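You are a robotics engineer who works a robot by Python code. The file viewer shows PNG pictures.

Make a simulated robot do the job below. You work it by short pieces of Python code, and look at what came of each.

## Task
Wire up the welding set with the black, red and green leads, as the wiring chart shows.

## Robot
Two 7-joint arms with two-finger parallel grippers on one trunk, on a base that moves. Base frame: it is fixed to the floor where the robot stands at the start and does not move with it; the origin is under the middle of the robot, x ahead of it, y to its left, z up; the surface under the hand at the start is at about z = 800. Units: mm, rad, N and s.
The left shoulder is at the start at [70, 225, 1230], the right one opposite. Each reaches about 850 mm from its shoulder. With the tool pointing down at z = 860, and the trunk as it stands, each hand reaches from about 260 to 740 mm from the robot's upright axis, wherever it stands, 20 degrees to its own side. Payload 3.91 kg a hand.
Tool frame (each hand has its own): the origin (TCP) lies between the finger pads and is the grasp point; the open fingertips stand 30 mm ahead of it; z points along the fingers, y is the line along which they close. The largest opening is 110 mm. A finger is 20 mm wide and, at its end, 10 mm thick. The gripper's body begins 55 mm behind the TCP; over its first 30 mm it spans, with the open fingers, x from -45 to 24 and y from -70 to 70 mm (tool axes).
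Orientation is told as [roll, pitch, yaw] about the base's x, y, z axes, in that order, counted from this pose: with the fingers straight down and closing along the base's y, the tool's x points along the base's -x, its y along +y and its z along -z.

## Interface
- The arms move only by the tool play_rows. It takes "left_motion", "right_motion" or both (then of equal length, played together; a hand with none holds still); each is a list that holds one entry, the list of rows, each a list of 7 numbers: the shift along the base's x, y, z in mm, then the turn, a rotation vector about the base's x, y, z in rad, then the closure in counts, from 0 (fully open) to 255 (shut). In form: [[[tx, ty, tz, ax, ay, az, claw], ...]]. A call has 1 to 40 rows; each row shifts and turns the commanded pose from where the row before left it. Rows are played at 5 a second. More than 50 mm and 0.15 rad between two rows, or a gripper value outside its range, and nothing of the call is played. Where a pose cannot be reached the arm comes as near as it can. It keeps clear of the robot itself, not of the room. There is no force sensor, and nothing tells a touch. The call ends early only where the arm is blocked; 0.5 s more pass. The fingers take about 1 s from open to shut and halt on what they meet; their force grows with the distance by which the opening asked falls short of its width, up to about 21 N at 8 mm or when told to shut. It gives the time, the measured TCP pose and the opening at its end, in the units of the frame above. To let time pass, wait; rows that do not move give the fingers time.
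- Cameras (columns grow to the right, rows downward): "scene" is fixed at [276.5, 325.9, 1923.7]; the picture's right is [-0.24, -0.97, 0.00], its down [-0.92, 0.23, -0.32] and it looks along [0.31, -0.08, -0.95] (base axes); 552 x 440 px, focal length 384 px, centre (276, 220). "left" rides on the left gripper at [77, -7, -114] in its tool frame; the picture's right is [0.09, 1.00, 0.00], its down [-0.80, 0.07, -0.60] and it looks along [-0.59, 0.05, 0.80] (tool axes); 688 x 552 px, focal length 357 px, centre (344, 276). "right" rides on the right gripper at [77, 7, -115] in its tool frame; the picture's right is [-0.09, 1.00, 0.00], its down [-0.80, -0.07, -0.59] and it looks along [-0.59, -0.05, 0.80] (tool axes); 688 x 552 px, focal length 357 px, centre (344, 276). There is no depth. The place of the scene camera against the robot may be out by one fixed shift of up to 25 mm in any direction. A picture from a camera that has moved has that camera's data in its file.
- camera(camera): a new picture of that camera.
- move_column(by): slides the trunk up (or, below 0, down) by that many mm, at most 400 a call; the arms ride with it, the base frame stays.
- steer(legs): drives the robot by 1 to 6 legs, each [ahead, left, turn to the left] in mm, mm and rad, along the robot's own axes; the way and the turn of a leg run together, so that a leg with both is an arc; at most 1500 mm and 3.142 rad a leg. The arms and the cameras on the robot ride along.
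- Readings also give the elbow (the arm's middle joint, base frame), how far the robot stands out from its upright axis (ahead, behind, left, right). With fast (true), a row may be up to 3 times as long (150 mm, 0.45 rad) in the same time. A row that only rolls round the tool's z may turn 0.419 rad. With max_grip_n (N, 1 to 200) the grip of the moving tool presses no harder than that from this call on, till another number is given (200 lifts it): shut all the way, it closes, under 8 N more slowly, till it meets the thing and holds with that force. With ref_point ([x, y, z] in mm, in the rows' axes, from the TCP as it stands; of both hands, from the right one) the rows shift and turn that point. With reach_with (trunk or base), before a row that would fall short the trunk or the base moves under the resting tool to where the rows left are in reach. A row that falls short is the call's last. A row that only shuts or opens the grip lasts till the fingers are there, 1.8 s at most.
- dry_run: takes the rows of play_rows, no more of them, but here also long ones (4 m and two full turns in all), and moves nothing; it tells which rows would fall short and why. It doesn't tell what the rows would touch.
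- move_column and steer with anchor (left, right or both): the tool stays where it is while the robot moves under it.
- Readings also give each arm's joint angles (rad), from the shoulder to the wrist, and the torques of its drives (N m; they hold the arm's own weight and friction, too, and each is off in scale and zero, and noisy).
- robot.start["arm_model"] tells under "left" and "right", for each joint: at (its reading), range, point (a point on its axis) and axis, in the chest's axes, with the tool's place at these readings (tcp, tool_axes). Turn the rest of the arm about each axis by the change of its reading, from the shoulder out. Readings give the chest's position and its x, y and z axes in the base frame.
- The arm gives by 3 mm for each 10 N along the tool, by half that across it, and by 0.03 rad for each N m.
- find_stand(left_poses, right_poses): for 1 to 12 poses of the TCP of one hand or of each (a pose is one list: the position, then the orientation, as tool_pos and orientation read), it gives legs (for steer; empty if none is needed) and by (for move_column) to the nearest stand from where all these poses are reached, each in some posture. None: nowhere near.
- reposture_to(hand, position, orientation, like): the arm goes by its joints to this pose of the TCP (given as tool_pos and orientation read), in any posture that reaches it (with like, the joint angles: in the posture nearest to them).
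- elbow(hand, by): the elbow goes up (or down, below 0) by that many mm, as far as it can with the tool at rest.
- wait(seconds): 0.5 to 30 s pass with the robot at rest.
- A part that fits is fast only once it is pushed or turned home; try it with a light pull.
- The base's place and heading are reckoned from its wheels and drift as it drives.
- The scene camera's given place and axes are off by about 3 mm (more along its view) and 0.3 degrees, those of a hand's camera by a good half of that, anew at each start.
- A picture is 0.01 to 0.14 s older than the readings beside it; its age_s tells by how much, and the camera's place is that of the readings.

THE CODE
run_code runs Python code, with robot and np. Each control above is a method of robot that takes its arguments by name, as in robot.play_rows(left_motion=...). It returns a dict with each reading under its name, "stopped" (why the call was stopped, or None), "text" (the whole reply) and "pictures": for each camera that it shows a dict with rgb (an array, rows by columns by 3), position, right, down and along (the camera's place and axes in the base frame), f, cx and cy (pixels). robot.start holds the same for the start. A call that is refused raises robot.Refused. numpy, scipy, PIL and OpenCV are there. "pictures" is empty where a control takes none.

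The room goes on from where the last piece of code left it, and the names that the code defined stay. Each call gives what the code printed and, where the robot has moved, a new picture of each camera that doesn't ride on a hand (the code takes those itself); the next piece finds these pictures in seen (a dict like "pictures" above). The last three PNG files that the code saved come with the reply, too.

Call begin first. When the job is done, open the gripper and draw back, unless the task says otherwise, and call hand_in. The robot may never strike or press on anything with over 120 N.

Request:
begin()

```text
The code runs in /workdir/runs/start0.
t: 0.0
left_tool_pos: [331.0, 296.0, 1215.8]
left_orientation: [-0.002, 0.002, 0.0]
left_finger_gap: 110.1
left_joint angles: [0.164, 2.417, 0.389, 2.18, -1.396, 0.984, 2.381]
left_joint torques: [5.83, 7.24, 4.17, -6.66, 0.02, 0.01, 0.08]
left_elbow: [51.8, 417.0, 1462.7]
right_tool_pos: [374.6, 12.6, 1289.9]
right_orientation: [-0.001, -0.001, 0.0]
right_finger_gap: 110.1
right_joint angles: [2.745, 0.091, -1.937, 1.55, -1.461, 1.166, 2.862]
right_joint torques: [9.28, 5.16, 2.72, -6.13, -0.14, -0.05, 0.0]
right_elbow: [193.8, -234.1, 1502.9]
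trunk travel left (down, up): [-725.0, 215.0]
robot x, y, heading: [-0.6, 1.4, 0.001]
stands out: [422.0, 265.0, 499.0, 297.0]
chest position: [2.3, 1.1, 1230.1]
chest axes: [[1.0, 0.0, -0.0026], [0.0, 1.0, -0.0014], [0.0026, 0.0014, 1.0]]
at 0 s; pictures: scene
```

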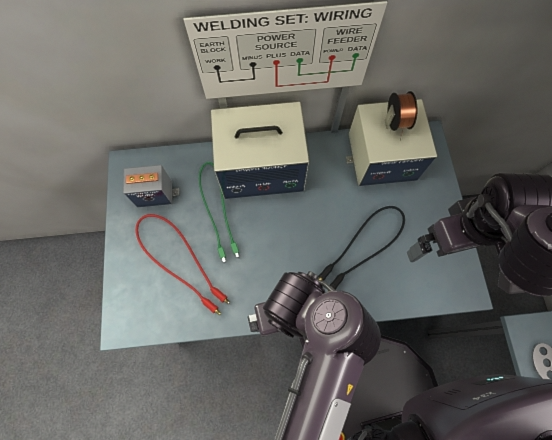

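```python
from PIL import Image
import json
print(robot.start.keys())
print(robot.start['arm_model'])
def save(p,name,scale=1):
    im=Image.fromarray(p['rgb'])
    if scale!=1: im=im.resize((int(im.width*scale),int(im.height*scale)),Image.LANCZOS)
    im.save(name)
P={}
for c in ['scene','left','right']:
    r=robot.camera(camera=c)
    P[c]=r['pictures'][c]
    print(r['text'])
    print({k:v for k,v in P[c].items() if k!='rgb'})
    save(P[c],c+'.png',2.5 if c=='scene' else 1.5)
```

```text
dict_keys(['stopped', 'text', 't', 'left_tool_pos', 'left_orientation', 'left_finger_gap', 'left_joint angles', 'left_joint torques', 'left_elbow', 'right_tool_pos', 'right_orientation', 'right_finger_gap', 'right_joint angles', 'right_joint torques', 'right_elbow', 'trunk travel left (down, up)', 'robot x, y, heading', 'stands out', 'chest position', 'chest axes', 'pictures', 'arm_model'])
{'left': {'at': [0.16336, 2.41641, 0.38991, 2.18009, -1.39591, 0.98489, 2.38028], 'range': [[-1.15192, 2.96706], [-0.40143, 2.56563], [-2.56563, 2.56563], [0.03491, 2.51327], [-1.46608, 1.46608], [-2.00713, 2.00713], [-3.00197, 3.00197]], 'point': [[66.8, 153.3, 0.6], [66.8, 223.3, 0.7], [55.7, 282.9, 67.2], [47.1, 416.2, 230.4], [278.7, 249.2, 220.3], [324.1, 292.4, 179.1], [324.3, 292.5, 124.1]], 'axis': [[0.0, -1.0, -0.0014], [0.9862, -0.0002, 0.1653], [0.1237, -0.6622, -0.739], [0.4762, 0.693, -0.5412], [-0.3967, -0.38, -0.8356], [-0.6899, 0.7239, -0.0016], [-0.0042, -0.0017, 1.0]], 'slides': [False, False, False, False, False, False, False], 'tcp': [324.9, 292.7, -10.9], 'tool_axes': [[-1.0, 0.0, -0.0042], [0.0, 1.0, 0.0017], [0.0042, 0.0017, -1.0]]}, 'right': {'at': [2.74488, 0.09006, -1.93662, 1.55055, -1.46119, 1.16553, 2.86304], 'range': [[-1.15192, 2.96706], [-0.40143, 2.56563], [-2.56563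, 2.56563], [0.03491, 2.51327], [-1.46608, 1.46608], [-2.00713, 2.00713], [-3.00197, 3.00197]], 'point': [[66.8, -156.7, 0.1], [66.8, -226.7, 0.0], [101.2, -234.9, 82.8], [188.8, -235.5, 274.7], [301.8, 26.8, 281.8], [368.2, 7.9, 252.5], [368.4, 8.0, 197.5]], 'axis': [[0.0, -1.0, -0.0014], [0.9233, 0.0005, -0.384], [0.3824, -0.0912, 0.9195], [-0.8499, 0.3557, 0.3888], [0.375, -0.1101, 0.9205], [0.275, 0.9614, 0.003], [0.0044, 0.0018, -1.0]], 'slides': [False, False, False, False, False, False, False], 'tcp': [369.0, 8.3, 62.5], 'tool_axes': [[-1.0, 0.0001, -0.0044], [0.0001, 1.0, 0.0018], [0.0044, 0.0018, -1.0]]}}
taken
{'position': array([ 276.5,  325.9, 1923.7]), 'right': array([-0.2434, -0.9699,  0.    ]), 'down': array([-0.9183,  0.2305, -0.3217]), 'along': array([ 0.312 , -0.0783, -0.9468]), 'f': 384.5, 'cx': 276.0, 'cy': 220.0, 'age_s': 0.087}
taken
{'position': array([ 254.2,  290.3, 1333.2]), 'right': array([-0.088 ,  0.9961, -0.0017]), 'down': array([0.8009, 0.0718, 0.5945]), 'along': array([ 0.5923,  0.0509, -0.8041]), 'f': 357.4, 'cx': 344.0, 'cy': 276.0, 'age_s': 0.025}
taken
{'position': array([ 299.6,   19.4, 1404.5]), 'right': array([ 0.0881,  0.9961, -0.002 ]), 'down': array([ 0.8021, -0.0698,  0.5932]), 'along': array([ 0.5907, -0.054 , -0.8051]), 'f': 357.4, 'cx': 344.0, 'cy': 276.0, 'age_s': 0.041}
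at 0 s; pictures: scene.png, left.png, right.png
```

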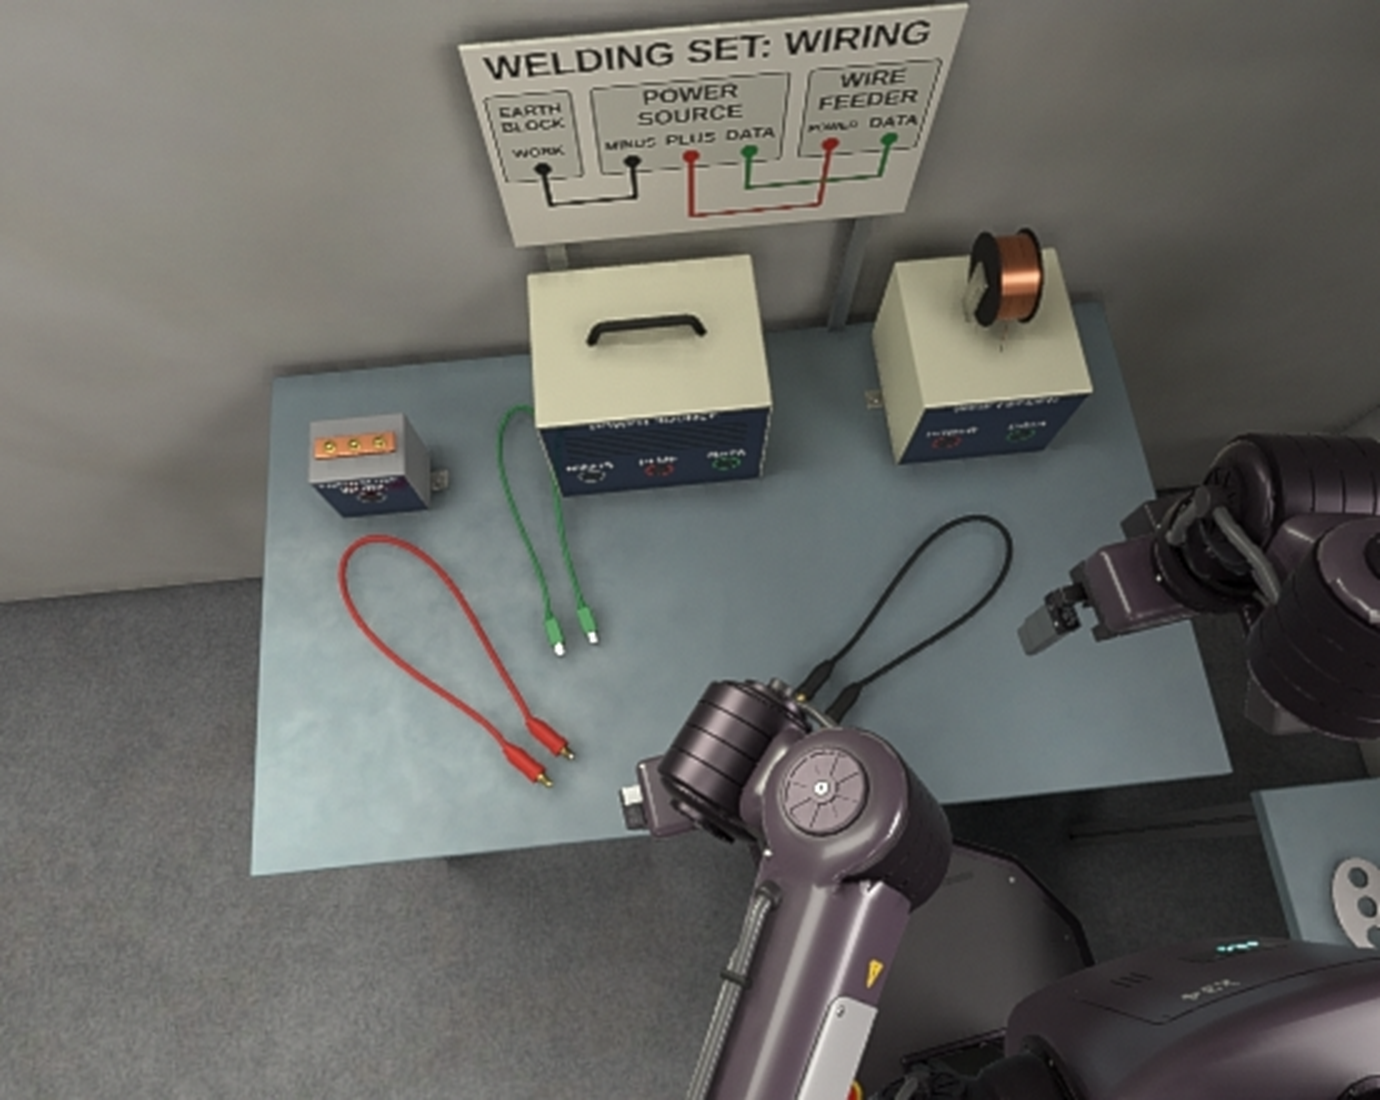

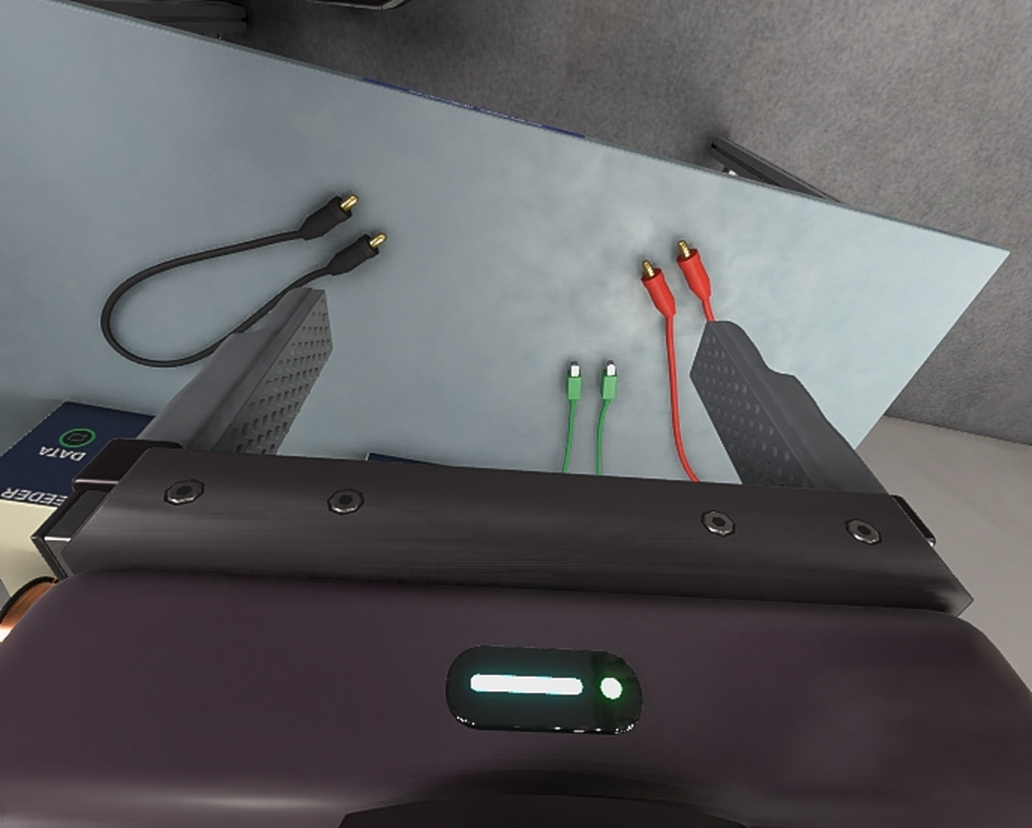

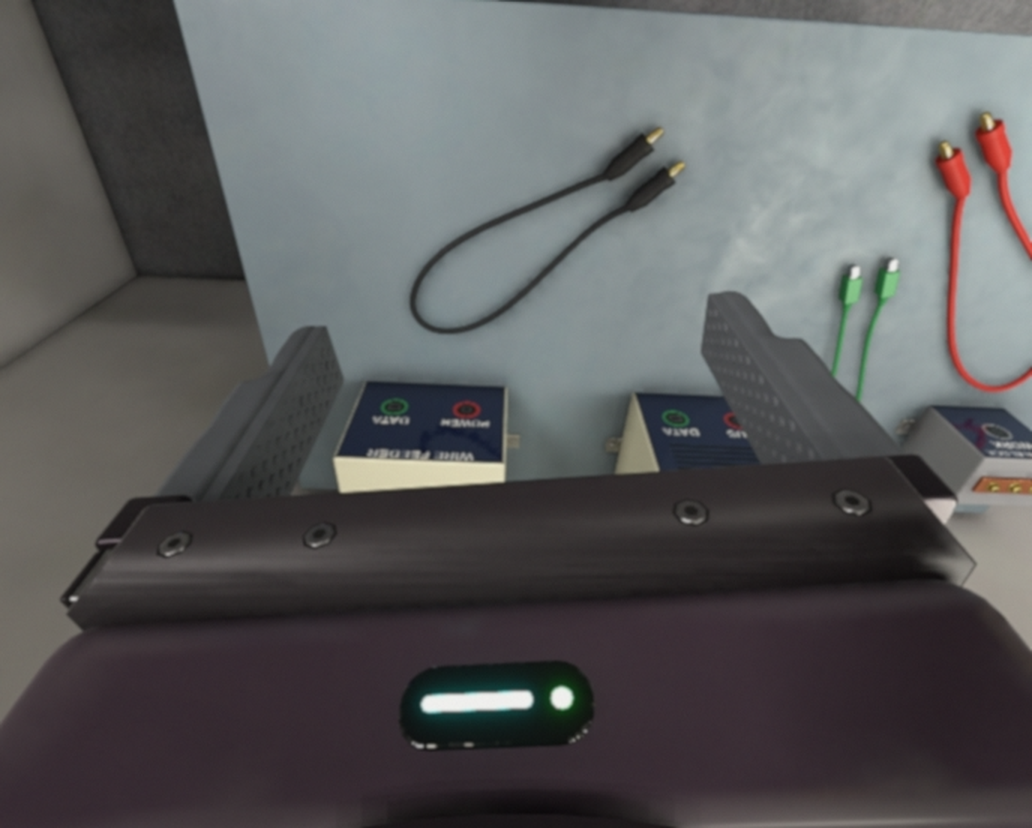

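```python
from scipy.spatial.transform import Rotation as Rot
import cv2
np.set_printoptions(precision=3,suppress=True,linewidth=150)
def ray(p,u,v):
    d=np.array(p['along'])+np.array(p['right'])*(u-p['cx'])/p['f']+np.array(p['down'])*(v-p['cy'])/p['f']
    return np.array(p['position'],float),d/np.linalg.norm(d)
def onz(p,u,v,z=800):
    o,d=ray(p,u,v); return o+d*(z-o[2])/d[2]
def proj(p,X):
    X=np.array(X,float)-np.array(p['position'])
    a=X@np.array(p['along'])
    return np.array([p['cx']+p['f']*(X@np.array(p['right']))/a,p['cy']+p['f']*(X@np.array(p['down']))/a]).T
def tri(obs):
    A=np.zeros((3,3));b=np.zeros(3)
    for p,u,v in obs:
        o,d=ray(p,u,v);M=np.eye(3)-np.outer(d,d);A+=M;b+=M@o
    X=np.linalg.solve(A,b)
    return X,[np.round(proj(p,X)-[u,v],1) for p,u,v in obs]
s=P['scene']
for n,(u,v) in dict(tFL=(251,876),tBL=(273,379),tBR=(1101,301),tFR=(1231,772),psL=(562,496),psR=(762,477),wfL=(897,463),wfR=(1046,451),ebL=(342,517),ebR=(428,509),r1=(548,785),r2=(571,757),g1=(559,655),g2=(593,643),b1=(800,698)).items():
    print(n,onz(s,u/2.5,v/2.5))
l=P['left'];r=P['right']
print(tri([(s,548/2.5,785/2.5),(l,682/1.5,242/1.5),(r,986/1.5,114/1.5)]))
print(tri([(s,571/2.5,757/2.5),(l,646/1.5,262/1.5),(r,944/1.5,143/1.5)]))
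print(tri([(l,356/1.5,198/1.5),(r,662/1.5,130/1.5)]))
print(tri([(l,385/1.5,236/1.5),(r,683/1.5,164/1.5)]))
print('wf data',tri([(s,1020/2.5,435/2.5),(l,77/1.5,437/1.5),(r,394/1.5,407/1.5)]))
print('wf power',tri([(s,946/2.5,441/2.5),(r,466/1.5,410/1.5)]))
print('ps data',tri([(s,726/2.5,463/2.5),(r,675/1.5,418/1.5)]))
print('eb',tri([(s,371/2.5,495/2.5),(r,996/1.5,431/1.5)]))
```

```text
tFL [395.4   797.156 800.   ]
tBL [1010.35   706.687  800.   ]
tBR [ 856.661 -393.382  800.   ]
tFR [ 235.707 -302.404  800.   ]
psL [755.632 371.76  800.   ]
psR [719.352 120.678 800.   ]
wfL [696.132 -51.275 800.   ]
wfR [ 665.674 -241.373  800.   ]
ebL [794.838 644.027 800.   ]
ebR [779.304 538.128 800.   ]
r1 [411.785 458.854 800.   ]
r2 [436.174 426.99  800.   ]
g1 [556.712 416.37  800.   ]
g2 [561.143 374.015 800.   ]
b1 [437.51  152.438 800.   ]
(array([410.245, 457.843, 825.705]), [array([-0.8, -0.4]), array([-2.5, -1. ]), array([ 1.8, -0.8])])
(array([433.047, 427.574, 825.745]), [array([-1.1,  0.1]), array([-3.1, -0.6]), array([ 1.5, -0.4])])
(array([400.298, 153.428, 815.142]), [array([-0.2, -0.7]), array([0.1, 0.6])])
(array([434.056, 177.639, 812.701]), [array([-0.2, -0.7]), array([0.1, 0.6])])
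wf data (array([ 670.841, -171.686,  868.403]), [array([-4. ,  0.5]), array([-4.3, -0.8]), array([-3.3,  0.9])])
wf power (array([669.876, -78.734, 892.561]), [array([-1.5,  1.8]), array([-2.7,  2.8])])
ps data (array([711.153, 174.772, 880.92 ]), [array([-0.6,  1.4]), array([-1.4,  2.1])])
eb (array([779.393, 589.883, 866.077]), [array([-0.3,  1.5]), array([-1.4,  2. ])])
at 0 s; pictures: none, as the robot has not moved
```

```python
R0=np.diag([-1.,1,-1])
def rpy2R(o): return Rot.from_euler('xyz',o).as_matrix()@R0
def R2rpy(R): return Rot.from_matrix(R@R0.T).as_euler('xyz')
ST=dict(robot.start)
CLAW={'left':0,'right':0}
def upd(r):
    global ST
    for k,v in r.items():
        if k not in('pictures',): ST[k]=v
    return r
def pose(h): return np.array(ST[h+'_tool_pos'],float),rpy2R(ST[h+'_orientation'])
def mkrows(p0,Ra,p1,Rb,claw,step=40,astep=0.12,nmin=1):
    dp=np.array(p1,float)-p0; rv=Rot.from_matrix(Rb@Ra.T).as_rotvec()
    n=max(nmin,int(np.ceil(np.linalg.norm(dp)/step)),int(np.ceil(np.linalg.norm(rv)/astep)))
    return [list(map(float,np.r_[dp/n,rv/n]))+[claw] for i in range(n)]
def play(h,rows,**kw):
    r=None
    for i in range(0,len(rows),40):
        r=upd(robot.play_rows(**{h+'_motion':[rows[i:i+40]]},**kw))
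        if r['stopped']: print('STOPPED',r['stopped']); break
    CLAW[h]=rows[-1][6]
    return r
def stat(h):
    print(h,'pos',ST[h+'_tool_pos'],'ori',ST[h+'_orientation'],'gap',ST[h+'_finger_gap'],'q',ST[h+'_joint angles'],'elb',ST[h+'_elbow'],'t',ST['t'])
def go(h,p=None,R=None,claw=None,step=40,astep=0.12,quiet=False,**kw):
    p0,Ra=pose(h)
    if p is None:p=p0
    if R is None:R=Ra
    if claw is None: claw=CLAW[h]
    r=play(h,mkrows(p0,Ra,p,R,claw,step,astep),**kw)
    p1,R1=pose(h)
    if not quiet:
        stat(h); print('  err',p1-p,Rot.from_matrix(R1@R.T).as_rotvec())
    return r
def dry(h,poses,start=None):
    p0,Ra=pose(h);rows=[]
    for p,R in poses:
        rows+=mkrows(p0,Ra,p,R,CLAW[h],1e9,1e9);p0,Ra=np.array(p,float),R
    r=robot.dry_run(**{h+'_motion':[rows]})
    print(r['text']);return r
PICS=[]
def cam(c,name=None,scale=1.5):
    r=robot.camera(camera=c);p=r['pictures'][c]
    if c!='scene': p['tool']=pose(c)
    PICS.append(p);p['id']=len(PICS)-1;p['cam']=c
    if name: save(p,name+'.png',scale)
    return p
def crop(p,u,v,w,name,scale=6,h=None,grid=True,marks=[],gamma=1):
    h=h or w
    u0,v0=int(round(u-w/2)),int(round(v-h/2))
    rgb=p['rgb']
    if gamma!=1: rgb=(255*(rgb/255.)**gamma).astype(np.uint8)
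    im=Image.fromarray(rgb).crop((u0,v0,u0+w,v0+h)).resize((w*scale,h*scale),Image.BICUBIC)
    a=np.array(im)
    if grid:
        st=10 if w<=160 else 20
        for x in range((u0//st+1)*st,u0+w,st):
            X=int((x-u0+0.5)*scale);cv2.line(a,(X,0),(X,8),(255,255,0),1);cv2.putText(a,str(x),(X-12,20),0,0.38,(255,255,0),1)
        for y in range((v0//st+1)*st,v0+h,st):
            Y=int((y-v0+0.5)*scale);cv2.line(a,(0,Y),(8,Y),(255,255,0),1);cv2.putText(a,str(y),(10,Y+4),0,0.38,(255,255,0),1)
    for m in marks:
        cv2.circle(a,(int((m[0]-u0+0.5)*scale),int((m[1]-v0+0.5)*scale)),2,(0,255,255),-1)
    if name: Image.fromarray(a).save(name+'.png')
    print('crop',name,'origin',u0,v0,'scale',scale)
    return a
dry('left',[([460,450,900],rpy2R([0,0,0]))])
```

```text
every row is in reach
at 0 s; pictures: scene
```

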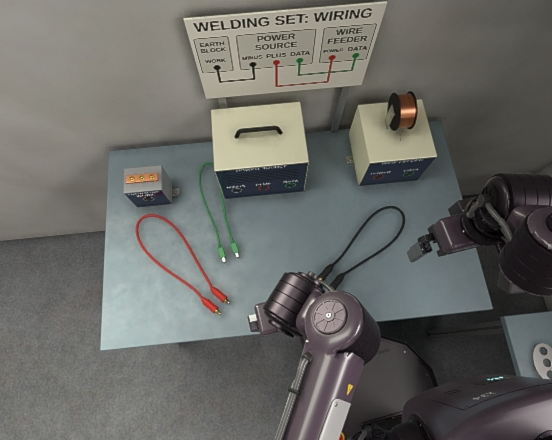

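```python
r=go('left',[440,455,890],rpy2R([0,0,0]))
print(r['text'])
a1=cam('left','a1')
```

```text
left pos [440.4, 455.0, 890.3] ori [0.001, -0.001, 0.0] gap 110.1 q [-0.787, 2.185, 0.133, 1.702, -0.775, 0.321, 2.136] elb [207.9, 470.1, 1338.0] t 3.2
  err [0.4 0.  0.3] [ 0.001 -0.001  0.   ]
t: 3.2
left_tool_pos: [440.4, 455.0, 890.3]
left_orientation: [0.001, -0.001, 0.0]
left_finger_gap: 110.1
left_joint angles: [-0.787, 2.185, 0.133, 1.702, -0.775, 0.321, 2.136]
left_joint torques: [12.23, 9.57, 5.33, -2.79, 0.02, -0.11, 0.13]
left_elbow: [207.9, 470.1, 1338.0]
right_tool_pos: [374.4, 12.4, 1290.3]
right_orientation: [-0.001, 0.001, 0.0]
right_finger_gap: 110.1
right_joint angles: [2.747, 0.094, -1.934, 1.555, -1.463, 1.166, 2.864]
right_joint torques: [9.78, 5.39, 3.12, -6.22, -0.15, -0.03, 0.01]
right_elbow: [191.8, -234.1, 1506.3]
left joints allow a turn about the tool's z of: [5.411, -1.047]
trunk travel left (down, up): [-725.0, 215.0]
robot x, y, heading: [-0.6, 1.4, 0.001]
stands out: [490.0, 265.0, 544.0, 297.0]
chest position: [3.7, 2.0, 1230.9]
chest axes: [[1.0, 0.0, -0.0033], [0.0, 1.0, -0.002], [0.0033, 0.002, 1.0]]
at 3 s; pictures: scene, a1.png
```

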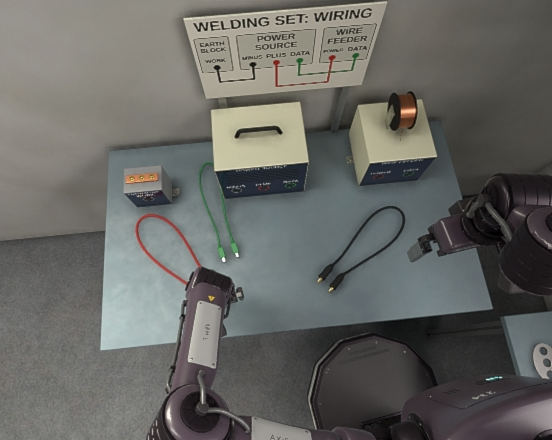

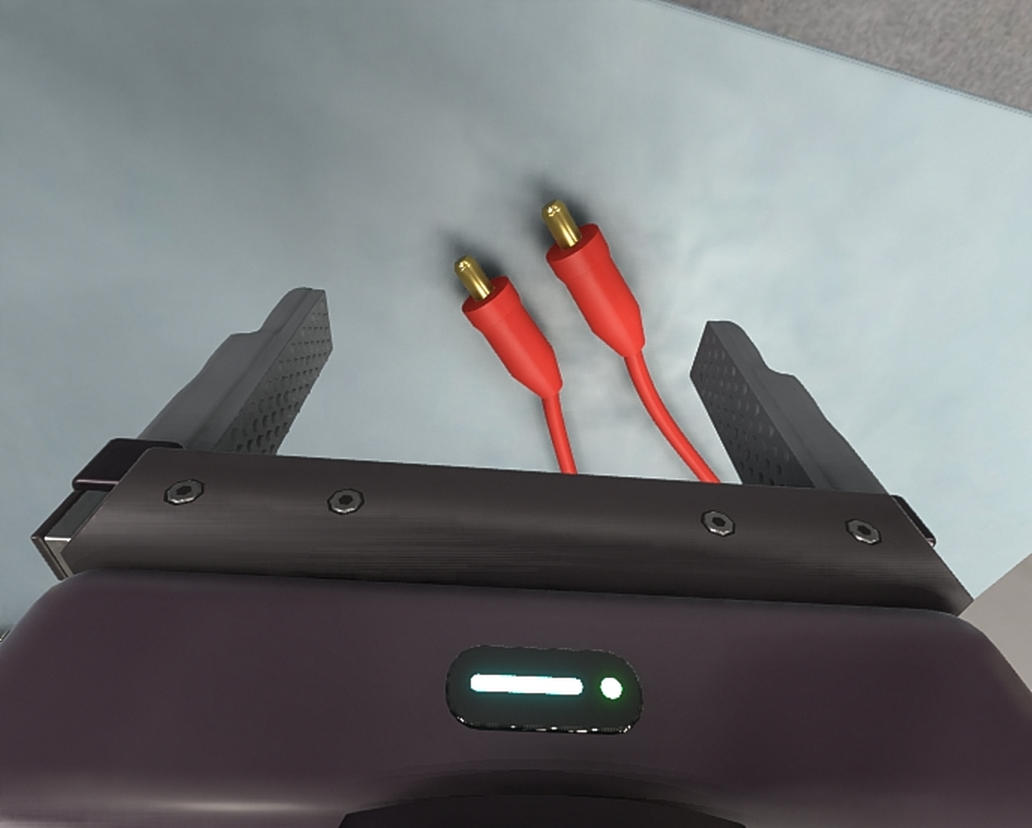

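```python
crop(a1,365,195,160,'c1',6)
r=go('left',[575,400,880],rpy2R([0,0,0]))
a2=cam('left','a2')
```

```text
crop c1 origin 285 115 scale 6
left pos [564.5, 403.4, 882.9] ori [0.003, 0.001, -0.001] gap 110.1 q [-1.145, 2.553, 0.323, 1.286, -0.653, 0.579, 2.328] elb [309.5, 387.3, 1315.3] t 4.5
  err [-10.5   3.4   2.9] [ 0.003  0.001 -0.001]
at 5 s; pictures: scene, c1.png, a2.png
```

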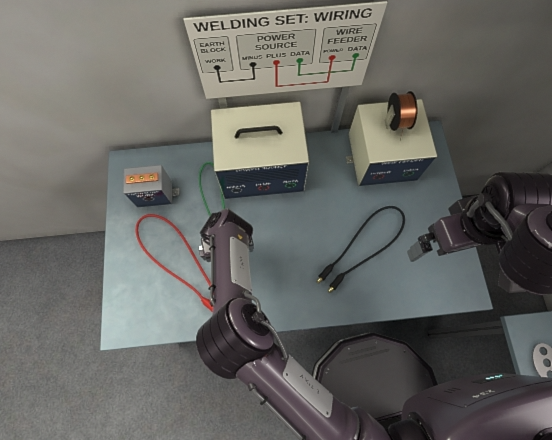

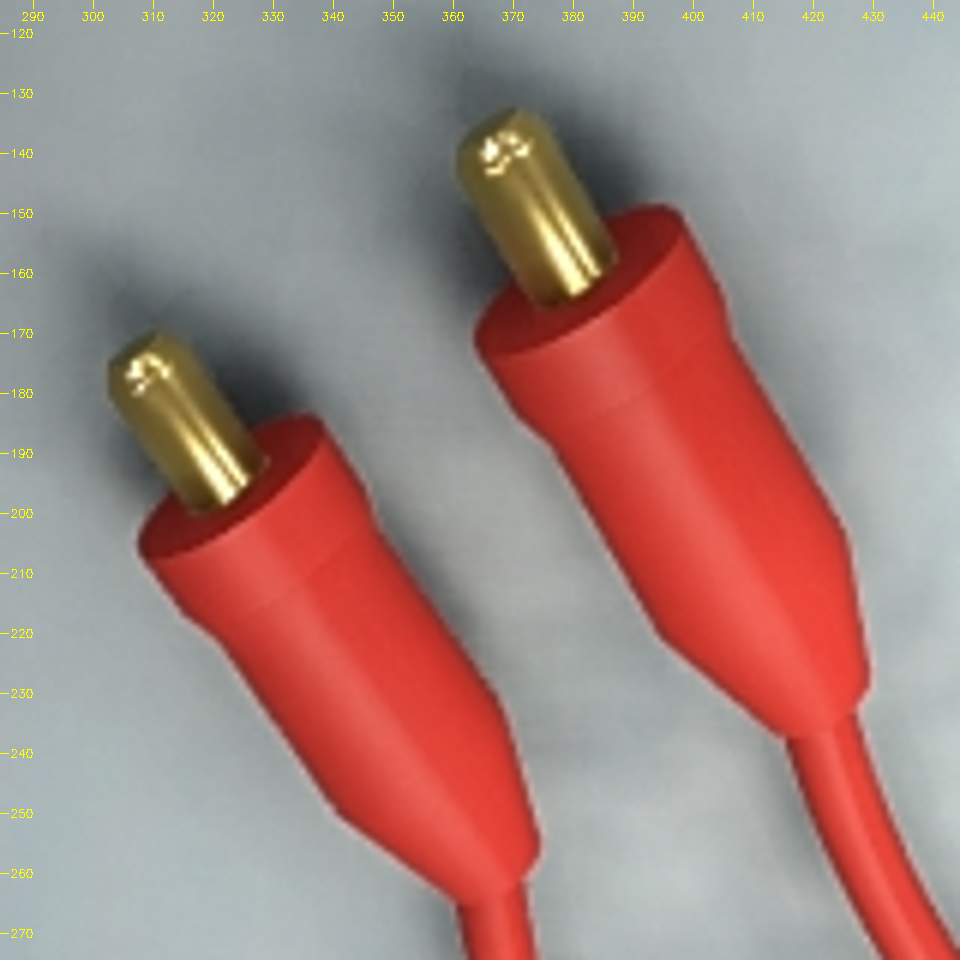

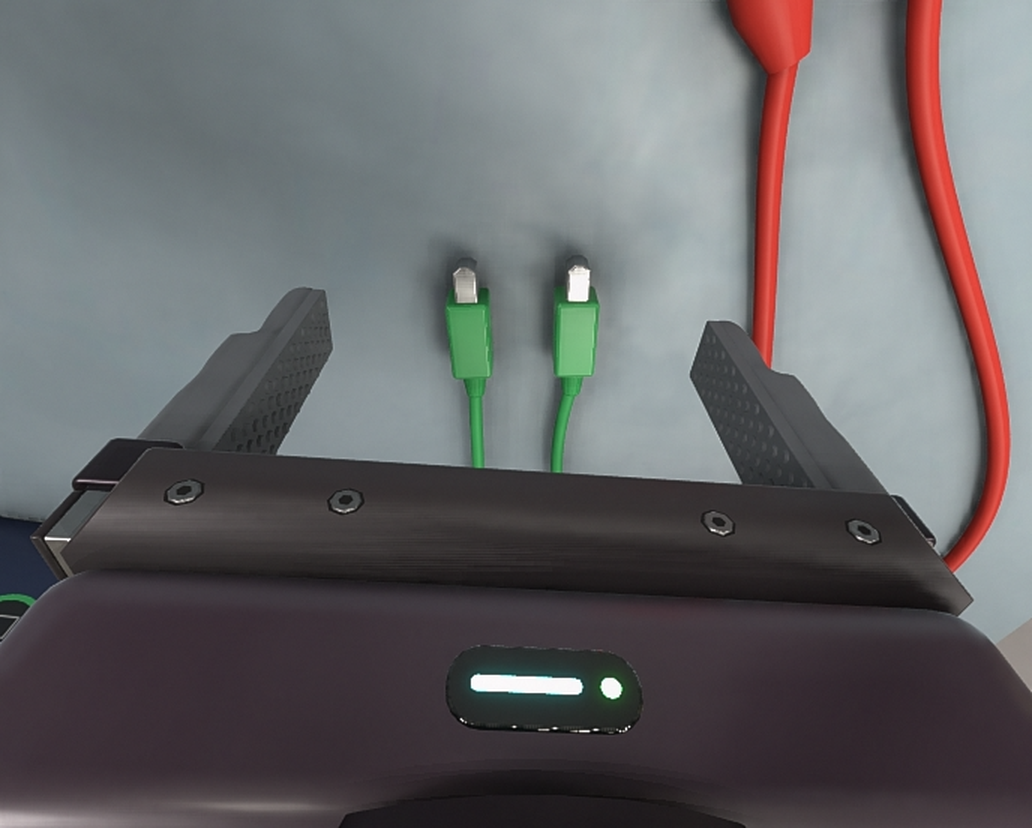

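```python
crop(a2,347,215,120,'c2',8)
AM=robot.start['arm_model']
from scipy.optimize import least_squares
def fk_chest(h,q,full=False):
    m=AM[h];R=np.eye(3);t=np.zeros(3);pts=[]
    for i in range(7):
        a=np.array(m['axis'][i]);a=a/np.linalg.norm(a);p=np.array(m['point'][i])
        pts.append(R@p+t)
        Ri=Rot.from_rotvec(a*(q[i]-m['at'][i])).as_matrix()
        t=R@(p-Ri@p)+t;R=R@Ri
    P_=R@np.array(m['tcp'])+t;RR=R@np.array(m['tool_axes']).T
    return (P_,RR,np.array(pts)) if full else (P_,RR)
def chest():
    return np.array(ST['chest position']),np.array(ST['chest axes']).T
def fk(h,q,ch=None):
    c,C=ch or chest();p,R,pts=fk_chest(h,q,True)
    return c+C@p,C@R,c+pts@C.T
for h in['left','right']:
    p,R,pts=fk(h,ST[h+'_joint angles']);print(p,R2rpy(R),pose(h)[0]);print(pts)
    print(fk(h,np.zeros(7)))
```

```text
crop c2 origin 287 155 scale 8
[562.059 402.284 884.604] [ 0.004 -0.002  0.002] [564.5 403.4 882.9]
[[  72.203  155.701 1228.507]
 [  72.205  225.701 1228.514]
 [ 140.428  275.666 1259.287]
 [ 310.606  386.901 1315.358]
 [ 533.419  371.33  1137.191]
 [ 561.673  401.493 1074.606]
 [ 561.753  401.734 1019.605]]
(array([ 70.859, 225.793, 378.565]), array([[-1.   ,  0.   , -0.002],
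       [ 0.   ,  1.   ,  0.   ],
       [ 0.002,  0.   , -1.   ]]), array([[  72.203,  155.701, 1228.507],
       [  72.203,  225.701, 1228.516],
       [  72.085,  225.7  , 1138.528],
       [  91.72 ,  225.778,  928.546],
       [  71.246,  225.805,  643.569],
       [  71.116,  225.802,  568.569],
       [  71.045,  225.789,  513.568]]))
[ 372.177   11.062 1290.794] [-0.001 -0.     0.001] [ 374.6   12.5 1289.9]
[[  72.2   -154.3   1228.41 ]
 [  72.2   -224.3   1228.401]
 [ 106.461 -232.297 1311.279]
 [ 193.687 -232.406 1503.353]
 [ 305.794   30.292 1509.955]
 [ 372.201   11.196 1480.798]
 [ 372.163   11.141 1425.797]]
(array([  70.674, -224.034,  378.371]), array([[-1.   ,  0.   , -0.002],
       [ 0.   ,  1.   ,  0.   ],
       [ 0.002,  0.   , -1.   ]]), array([[  72.2  , -154.3  , 1228.41 ],
       [  72.199, -224.3  , 1228.405],
       [  72.073, -224.277, 1138.368],
       [  91.674, -224.185,  928.329],
       [  71.12 , -224.153,  643.373],
       [  70.972, -224.143,  568.374],
       [  70.913, -224.12 ,  513.373]]))
at 5 s; pictures: c2.png
```

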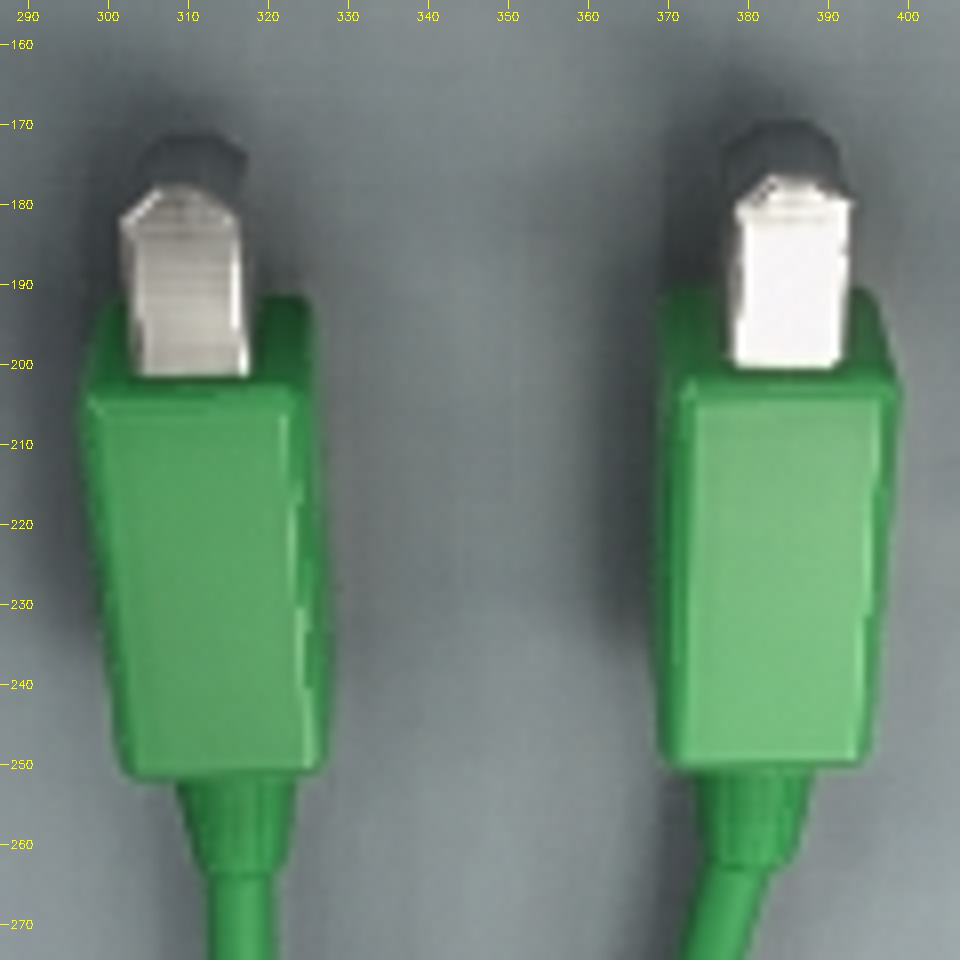

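```python
LIM={h:np.array(AM[h]['range']) for h in AM}
def fkj(h,q):
    m=AM[h];R=np.eye(3);t=np.zeros(3);pts=[];axs=[]
    for i in range(7):
        a=AX[h][i];p=PT[h][i]
        pts.append(R@p+t);axs.append(R@a)
        th=q[i]-m['at'][i];K=KK[h][i]
        Ri=np.eye(3)+np.sin(th)*K+(1-np.cos(th))*K@K
        t=R@(p-Ri@p)+t;R=R@Ri
    P_=R@np.array(m['tcp'])+t;RR=R@np.array(m['tool_axes']).T
    pts=np.array(pts);axs=np.array(axs)
    J=np.r_[np.cross(axs,P_-pts).T,axs.T*200]
    return P_,RR,J,pts
AX={h:[np.array(a)/np.linalg.norm(a) for a in AM[h]['axis']] for h in AM}
PT={h:np.array(AM[h]['point']) for h in AM}
KK={h:[np.array([[0,-a[2],a[1]],[a[2],0,-a[0]],[-a[1],a[0],0]]) for a in AX[h]] for h in AM}
def ik(h,p,R,q0,ch=None,it=80,center=0.1):
    c,C=ch or chest();pc=C.T@(np.array(p,float)-c);Rc=C.T@R
    q=np.array(q0,float);L=LIM[h];mid=L.mean(1);hw=(L[:,1]-L[:,0])/2
    for k in range(it):
        P_,RR,J,_=fkj(h,q)
        e=np.r_[pc-P_,200*Rot.from_matrix(Rc@RR.T).as_rotvec()]
        Ji=J.T@np.linalg.inv(J@J.T+100*np.eye(6))
        g=-((q-mid)/hw)**5/hw
        dq=Ji@e+(np.eye(7)-Ji@J)@g*(center if k<it-10 else 0)
        n=np.abs(dq).max()
        if n>0.3:dq*=0.3/n
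        q=np.clip(q+dq,L[:,0]+0.02,L[:,1]-0.02)
    P_,RR,J,pts=fkj(h,q)
    e=np.r_[pc-P_,200*Rot.from_matrix(Rc@RR.T).as_rotvec()]
    return q,np.linalg.norm(e),np.min(np.minimum(q-L[:,0],L[:,1]-q)),c+pts@C.T
rng=np.random.default_rng(0)
def iks(h,p,R,ch=None,n=20,show=True):
    sol=[]
    for i in range(n):
        q,e,m,pts=ik(h,p,R,rng.uniform(LIM[h][:,0],LIM[h][:,1]),ch,it=60,center=0.3)
        if e<1 and all(np.abs(q-s[0]).max()>0.5 for s in sol): sol.append((q,m,pts[3]))
    sol.sort(key=lambda s:-s[1])
    if show:
        for s in sol: print('  q',np.round(s[0],2),'margin %.2f'%s[1],'elbow',np.round(s[2]))
        if not sol: print('  none')
    return sol
D=np.pi/180
def RA(yaw,tilt,twist=0):
    # fingers lean by tilt toward heading yaw; camera behind. twist about heading (clockwise seen from behind is +)
    return Rot.from_euler('z',yaw*D).as_matrix()@Rot.from_euler('x',twist*D).as_matrix()@Rot.from_euler('y',-tilt*D).as_matrix()@R0
print(RA(0,40))
for p in [[660,345,880],[640,180,880],[710,600,880]]:
    print(p);iks('left',p,RA(-8,40))
print('pick red');iks('left',[440,470,830],RA(-150,35))
print('pick red B');iks('left',[440,470,830],RA(30,-35))
```

```text
[[-0.766  0.     0.643]
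 [ 0.     1.     0.   ]
 [-0.643  0.    -0.766]]
[660, 345, 880]
  q [ 1.34  1.01 -1.72  1.39 -0.52 -0.2   1.72] margin 0.85 elbow [ 243.  469. 1185.]
  q [ 0.86  0.96 -0.99  1.36 -0.7  -0.36  1.42] margin 0.76 elbow [ 220.  462. 1116.]
  q [ 0.42  0.21  0.31  1.35 -0.76 -1.03  0.32] margin 0.61 elbow [207. 293. 969.]
  q [ 0.62 -0.3   0.72  1.41  0.3  -1.2  -1.13] margin 0.10 elbow [ 252.  149. 1000.]
  q [ 1.52 -0.36  1.95  1.33  0.84 -0.58 -2.6 ] margin 0.04 elbow [ 358.  137. 1205.]
[640, 180, 880]
  q [ 1.04  0.77 -1.29  1.54 -0.7  -0.63  1.75] margin 0.77 elbow [ 272.  421. 1117.]
  q [ 0.35  0.27 -0.22  1.56 -0.56 -1.06  0.71] margin 0.68 elbow [190. 303. 963.]
[710, 600, 880]
  none
pick red
  q [ 1.1   0.68 -2.55  0.19  1.42  1.97  1.31] margin 0.02 elbow [ 279.  405. 1104.]
pick red B
  q [ 1.1   0.68 -2.55  0.19  1.43  1.97 -1.83] margin 0.02 elbow [ 279.  405. 1104.]
at 5 s; pictures: none, as the robot has not moved
```

```python
def repo(h,p,R,like=None):
    kw={} if like is None else {'like':[float(x) for x in like]}
    r=upd(robot.reposture_to(hand=h,position=[float(x) for x in p],orientation=[float(x) for x in R2rpy(R)],**kw))
    if r['stopped']: print('STOPPED',r['stopped'])
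    stat(h);return r
go('left',[450,400,1020])
sol=iks('left',[470,380,1020],RA(-8,35))
```

```text
left pos [451.3, 397.7, 1017.7] ori [0.001, -0.002, -0.001] gap 110.1 q [-0.473, 2.292, 0.194, 1.85, -1.009, 0.492, 2.244] elb [177.0, 452.4, 1398.3] t 6.1
  err [ 1.3 -2.3 -2.3] [-0.002 -0.003 -0.   ]
  q [ 1.29  1.67 -1.27  2.14 -0.99 -0.16  1.87] margin 0.37 elbow [  62.  526. 1237.]
  q [ 0.11  2.   -0.35  2.17 -0.59 -0.04  2.04] margin 0.34 elbow [  76.  501. 1349.]
  q [-0.47  1.39  0.61  2.12 -1.17 -0.24  1.8 ] margin 0.29 elbow [  66.  522. 1184.]
  q [ 2.44 -0.08  2.34  2.15  0.87 -0.12  2.68] margin 0.22 elbow [ 275.  214. 1448.]
  q [ 0.26 -0.06  0.47  2.18  0.53 -1.92 -1.08] margin 0.08 elbow [165. 217. 944.]
at 6 s; pictures: scene
```

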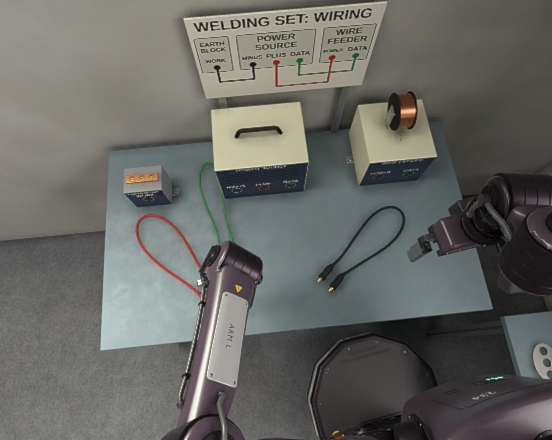

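```python
repo('left',[490,380,1000],RA(-8,35),[1.2,1.4,-1.3,2.1,-0.9,-0.3,1.8])
dry('left',[([640,300,900],RA(-8,40))])
go('left',[640,300,900],RA(-8,40))
a3=cam('left','a3')
```

```text
left pos [491.0, 379.9, 999.3] ori [0.003, -0.612, -0.139] gap 110.1 q [0.895, 1.611, -0.942, 2.084, -0.932, -0.199, 1.852] elb [78.7, 525.3, 1235.7] t 9.7
every row is in reach
left pos [639.8, 299.6, 901.0] ori [0.0, -0.693, -0.142] gap 110.1 q [0.885, 0.986, -1.023, 1.545, -0.757, -0.464, 1.559] elb [217.1, 468.1, 1122.9] t 11.2
  err [-0.2 -0.4  1. ] [ 0.001  0.005 -0.002]
at 11 s; pictures: scene, a3.png
```

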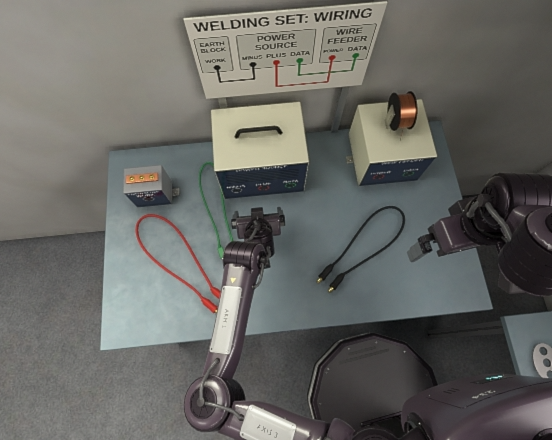

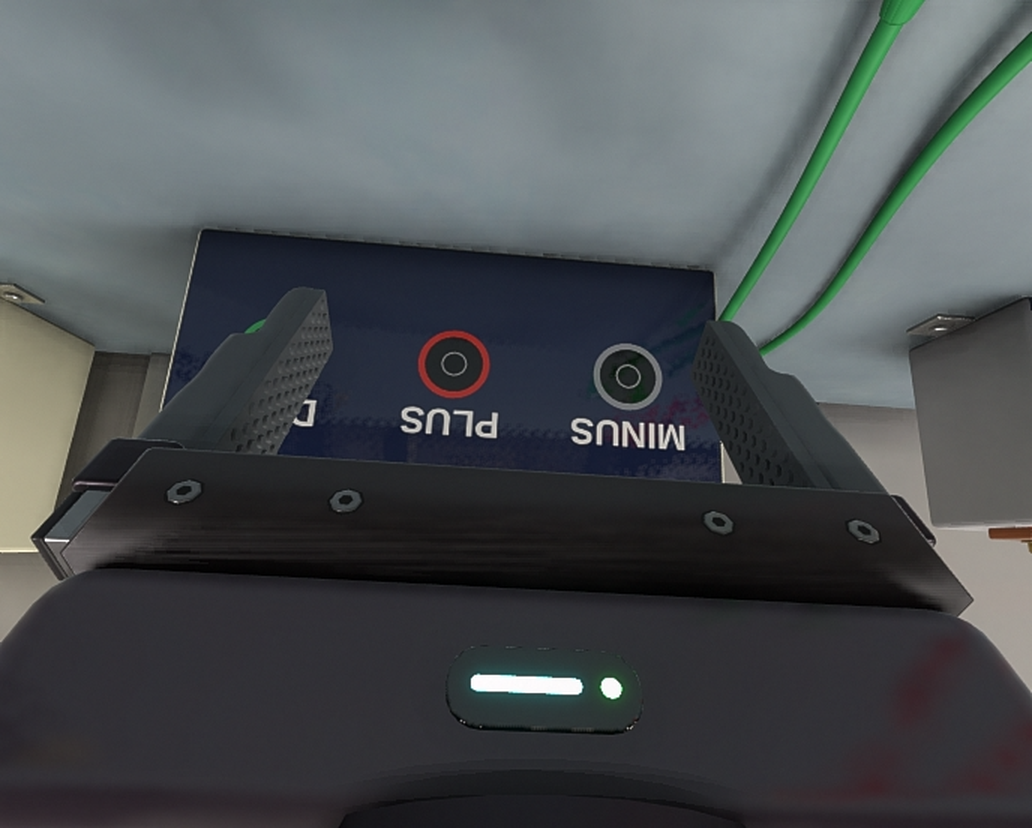

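```python
print(tri([(a3,454/1.5,364/1.5),(s,659/2.5,470/2.5)]),tri([(a3,628/1.5,376/1.5),(s,591/2.5,475/2.5)]))
go('left',[675,300,885],RA(-8,42))
a4=cam('left')
crop(a4,360,255,220,'c4',5,h=100,gamma=0.6)
go('left',[660,222,885],RA(-8,42))
a5=cam('left','a5')
crop(a5,340,255,220,'c5',5,h=100,gamma=0.6)
```

```text
(array([737.137, 255.584, 857.787]), [array([-9.4, -1.2]), array([-2.2,  0. ])]) (array([747.602, 336.308, 858.912]), [array([-9.2,  0.6]), array([-2. ,  0.8])])
left pos [673.3, 301.0, 883.5] ori [-0.007, -0.736, -0.138] gap 110.1 q [0.922, 0.906, -1.08, 1.391, -0.653, -0.415, 1.475] elb [234.5, 450.9, 1115.9] t 12.0
  err [-1.7  1.  -1.5] [-0.006 -0.002 -0.003]
crop c4 origin 250 205 scale 5
left pos [662.3, 219.3, 883.9] ori [0.002, -0.735, -0.135] gap 110.1 q [0.904, 0.799, -1.08, 1.492, -0.668, -0.609, 1.557] elb [251.5, 429.3, 1096.7] t 13.1
  err [ 2.3 -2.7 -1.1] [ 0.001 -0.002  0.006]
crop c5 origin 230 205 scale 5
at 13 s; pictures: scene, c4.png, a5.png, c5.png
```

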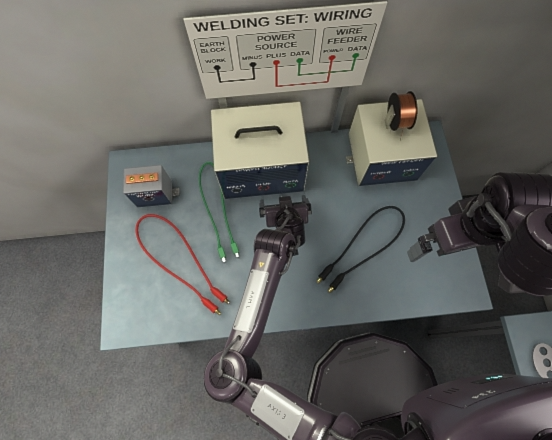

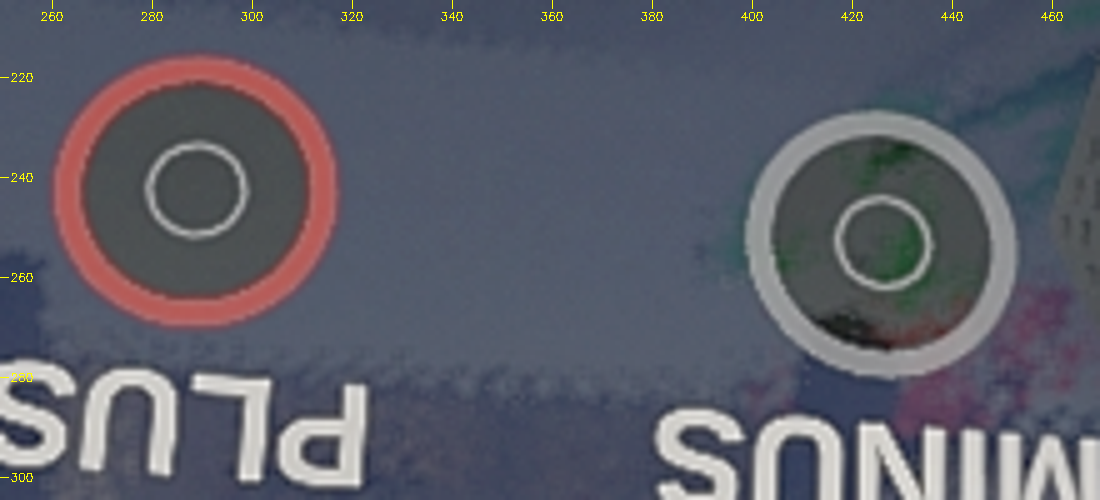

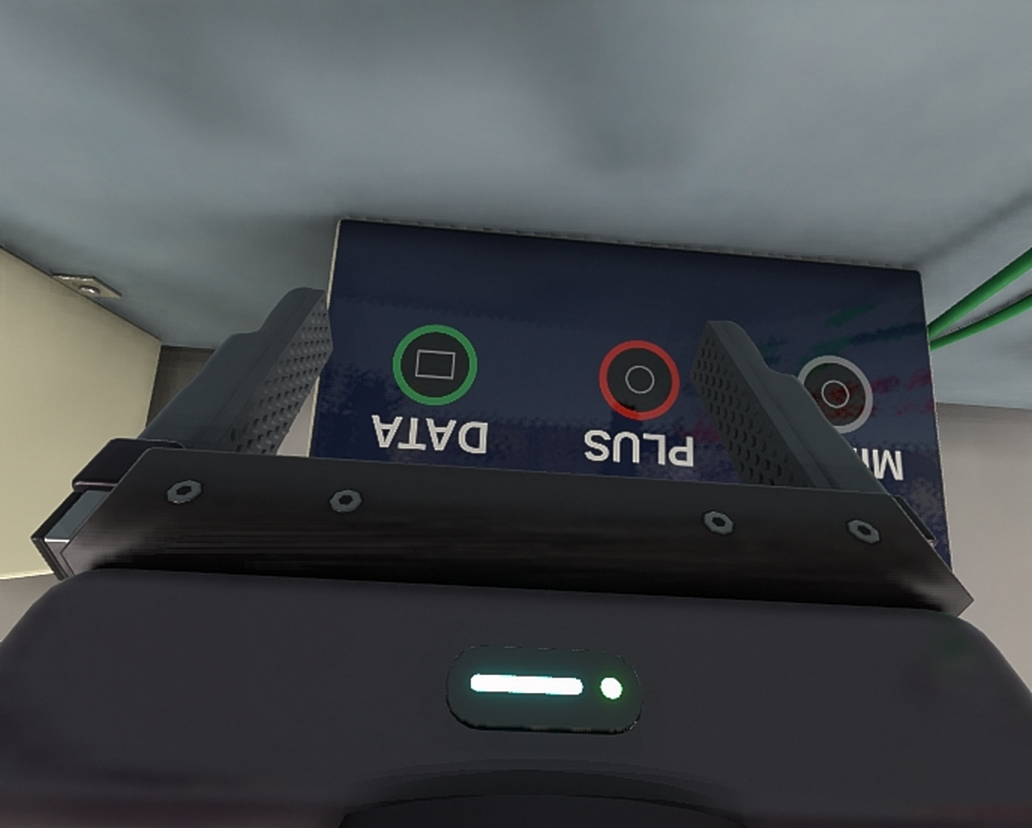

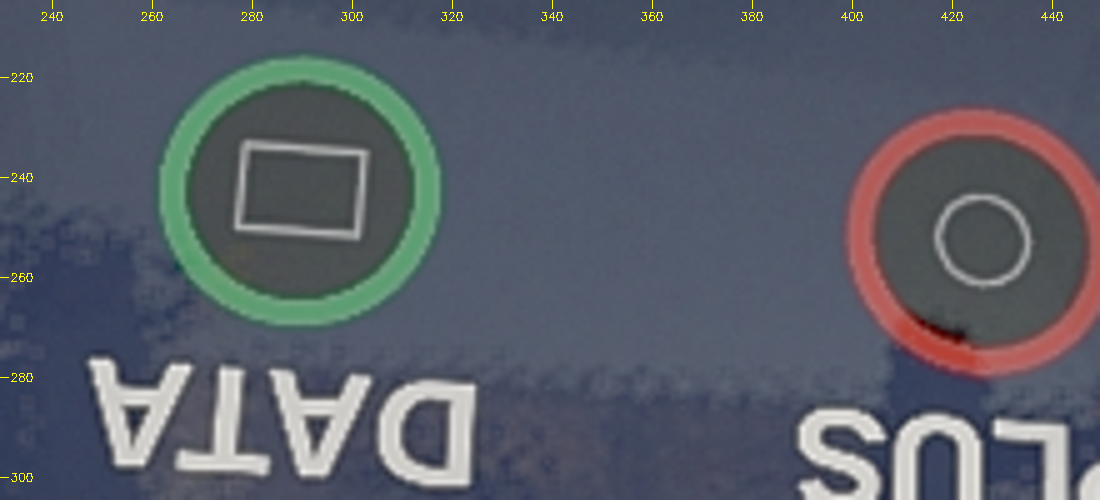

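```python
from scipy.ndimage import map_coordinates
def sample(p,X):
    uv=proj(p,X.reshape(-1,3))
    im=p['rgb'].astype(float)
    return np.stack([map_coordinates(im[...,k],[uv[:,1],uv[:,0]],order=1,mode='nearest') for k in range(3)],-1).reshape(X.shape[:-1]+(3,))
def frame(yaw):
    n=np.array([np.cos(yaw*D),np.sin(yaw*D),0]);l=np.array([-n[1],n[0],0]);return n,l,np.array([0,0,1.])
def rect(p,C,yaw,w=50,h=50,res=0.1):
    n,l,z=frame(yaw)
    a,b=np.meshgrid(np.arange(-w/2,w/2,res),np.arange(-h/2,h/2,res))
    return sample(p,np.array(C)-a[...,None]*l-b[...,None]*z).astype(np.uint8)
def ring(p,C,yaw,rr=(9,21),search=8):
    n,l,z=frame(yaw);C=np.array(C,float)
    th=np.linspace(0,2*np.pi,72,endpoint=False);dirs=np.cos(th)[:,None]*l+np.sin(th)[:,None]*z
    # coarse
    best=None
    if search:
        g=np.arange(-search,search+.1,1.)
        for a in g:
            X=C+a*l+g[:,None,None,None]*z+np.array([11.5,14.7,18])[None,None,:,None]*dirs[None,::3,None,:]
            v=sample(p,X).max(-1)
            sc=np.median(v[...,1]-0.5*(v[...,0]+v[...,2]),axis=1)+np.mean(v[...,1]-0.5*(v[...,0]+v[...,2]),axis=1)
            k=sc.argmax()
            if best is None or sc[k]>best[0]: best=(sc[k],C+a*l+g[k]*z)
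        C=best[1]
    for it in range(3):
        rs=np.arange(10.5,19,0.1)
        v=sample(p,C+rs[None,:,None]*dirs[:,None,:])
        ch=np.argmax((v.mean(0).max(0)-v.mean(0)[:5].mean(0)))
        v=v[...,ch]
        gr=np.gradient(v,axis=1)
        from scipy.ndimage import gaussian_filter1d
        gr=gaussian_filter1d(gr,3,axis=1)
        ri=rs[gr.argmax(1)];ro=rs[gr.argmin(1)]
        rm=(ri+ro)/2;ok=np.abs((ro-ri)-np.median(ro-ri))<0.7
        A=np.c_[np.ones(72),np.cos(th),np.sin(th),np.cos(2*th),np.sin(2*th)]
        if ok.sum()<60: A=A[:,:3]
        for k in range(3):
            x=np.linalg.lstsq(A[ok],rm[ok],rcond=None)[0];res=rm-A@x;ok&=np.abs(res)<max(0.2,2.5*res[ok].std())
        C=C+x[1]*l+x[2]*z
    return proj(p,C),C,x[0],ok.sum(),res[ok].std()
SK={'plus':[737,255,865],'minus':[748,335,865],'data':[726,175,865]}
X,_=tri([(a3,454/1.5,364/1.5),(a4,289,242.5),(a5,426,252.5)]);print(X,_);SK['plus']=X
X,_=tri([(a3,628/1.5,376/1.5),(a4,426,253),(a5,835/1.5,394/1.5)]);print(X,_);SK['minus']=X
SK['data']=2*SK['plus']-SK['minus']
for k,ps in dict(plus=[a3,a4,a5],minus=[a3,a4],data=[a5]).items():
    for p in ps: print(k,ring(p,SK[k],-8))
for p in [a1,a2,a3,a4,a5]:
    t,R=p['tool'];print(R.T@(p['position']-t),R.T@p['right'],R.T@p['along'],p['age_s'])
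```

```text
[737.037 262.581 859.193] [array([0.3, 1. ]), array([-0.4, -1.4]), array([0.1, 0.3])]
[748.855 342.914 858.862] [array([0.1, 1.4]), array([-0.4, -1.4]), array([ 0.3, -0.3])]
plus (array([302.225, 242.09 ]), array([736.952, 261.977, 858.119]), np.float64(14.784722222222202), np.int64(72), np.float64(0.06314810580702758))
plus (array([288.785, 242.476]), array([737.062, 262.76 , 860.02 ]), np.float64(14.788194444444425), np.int64(72), np.float64(0.0629981310762555))
plus (array([425.867, 252.546]), array([737.02 , 262.459, 859.054]), np.float64(14.638888888888868), np.int64(72), np.float64(0.05189218502149578))
minus (array([418.088, 250.409]), array([748.782, 342.396, 857.666]), np.float64(14.801659135593342), np.int64(71), np.float64(0.06767040871567144))
minus (array([425.894, 253.027]), array([748.882, 343.103, 859.701]), np.float64(14.795833333333313), np.int64(72), np.float64(0.05983507382639502))
data (array([289.688, 242.459]), array([725.324, 182.999, 859.333]), np.float64(14.622916666666647), np.int64(72), np.float64(0.06204156816295051))
[  77.984   -6.284 -115.584] [ 0.087  0.996 -0.001] [-0.594  0.052  0.803] 0.026
[  77.706   -7.635 -114.046] [ 0.089  0.996 -0.   ] [-0.592  0.053  0.804] 0.02
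[  79.218   -5.939 -114.525] [0.088 0.996 0.   ] [-0.592  0.052  0.804] 0.016
[  75.433   -5.818 -115.512] [0.087 0.996 0.001] [-0.592  0.051  0.804] 0.046
[  76.141   -5.853 -114.404] [ 0.088  0.996 -0.   ] [-0.592  0.053  0.804] 0.024
at 13 s; pictures: none, as the robot has not moved
```

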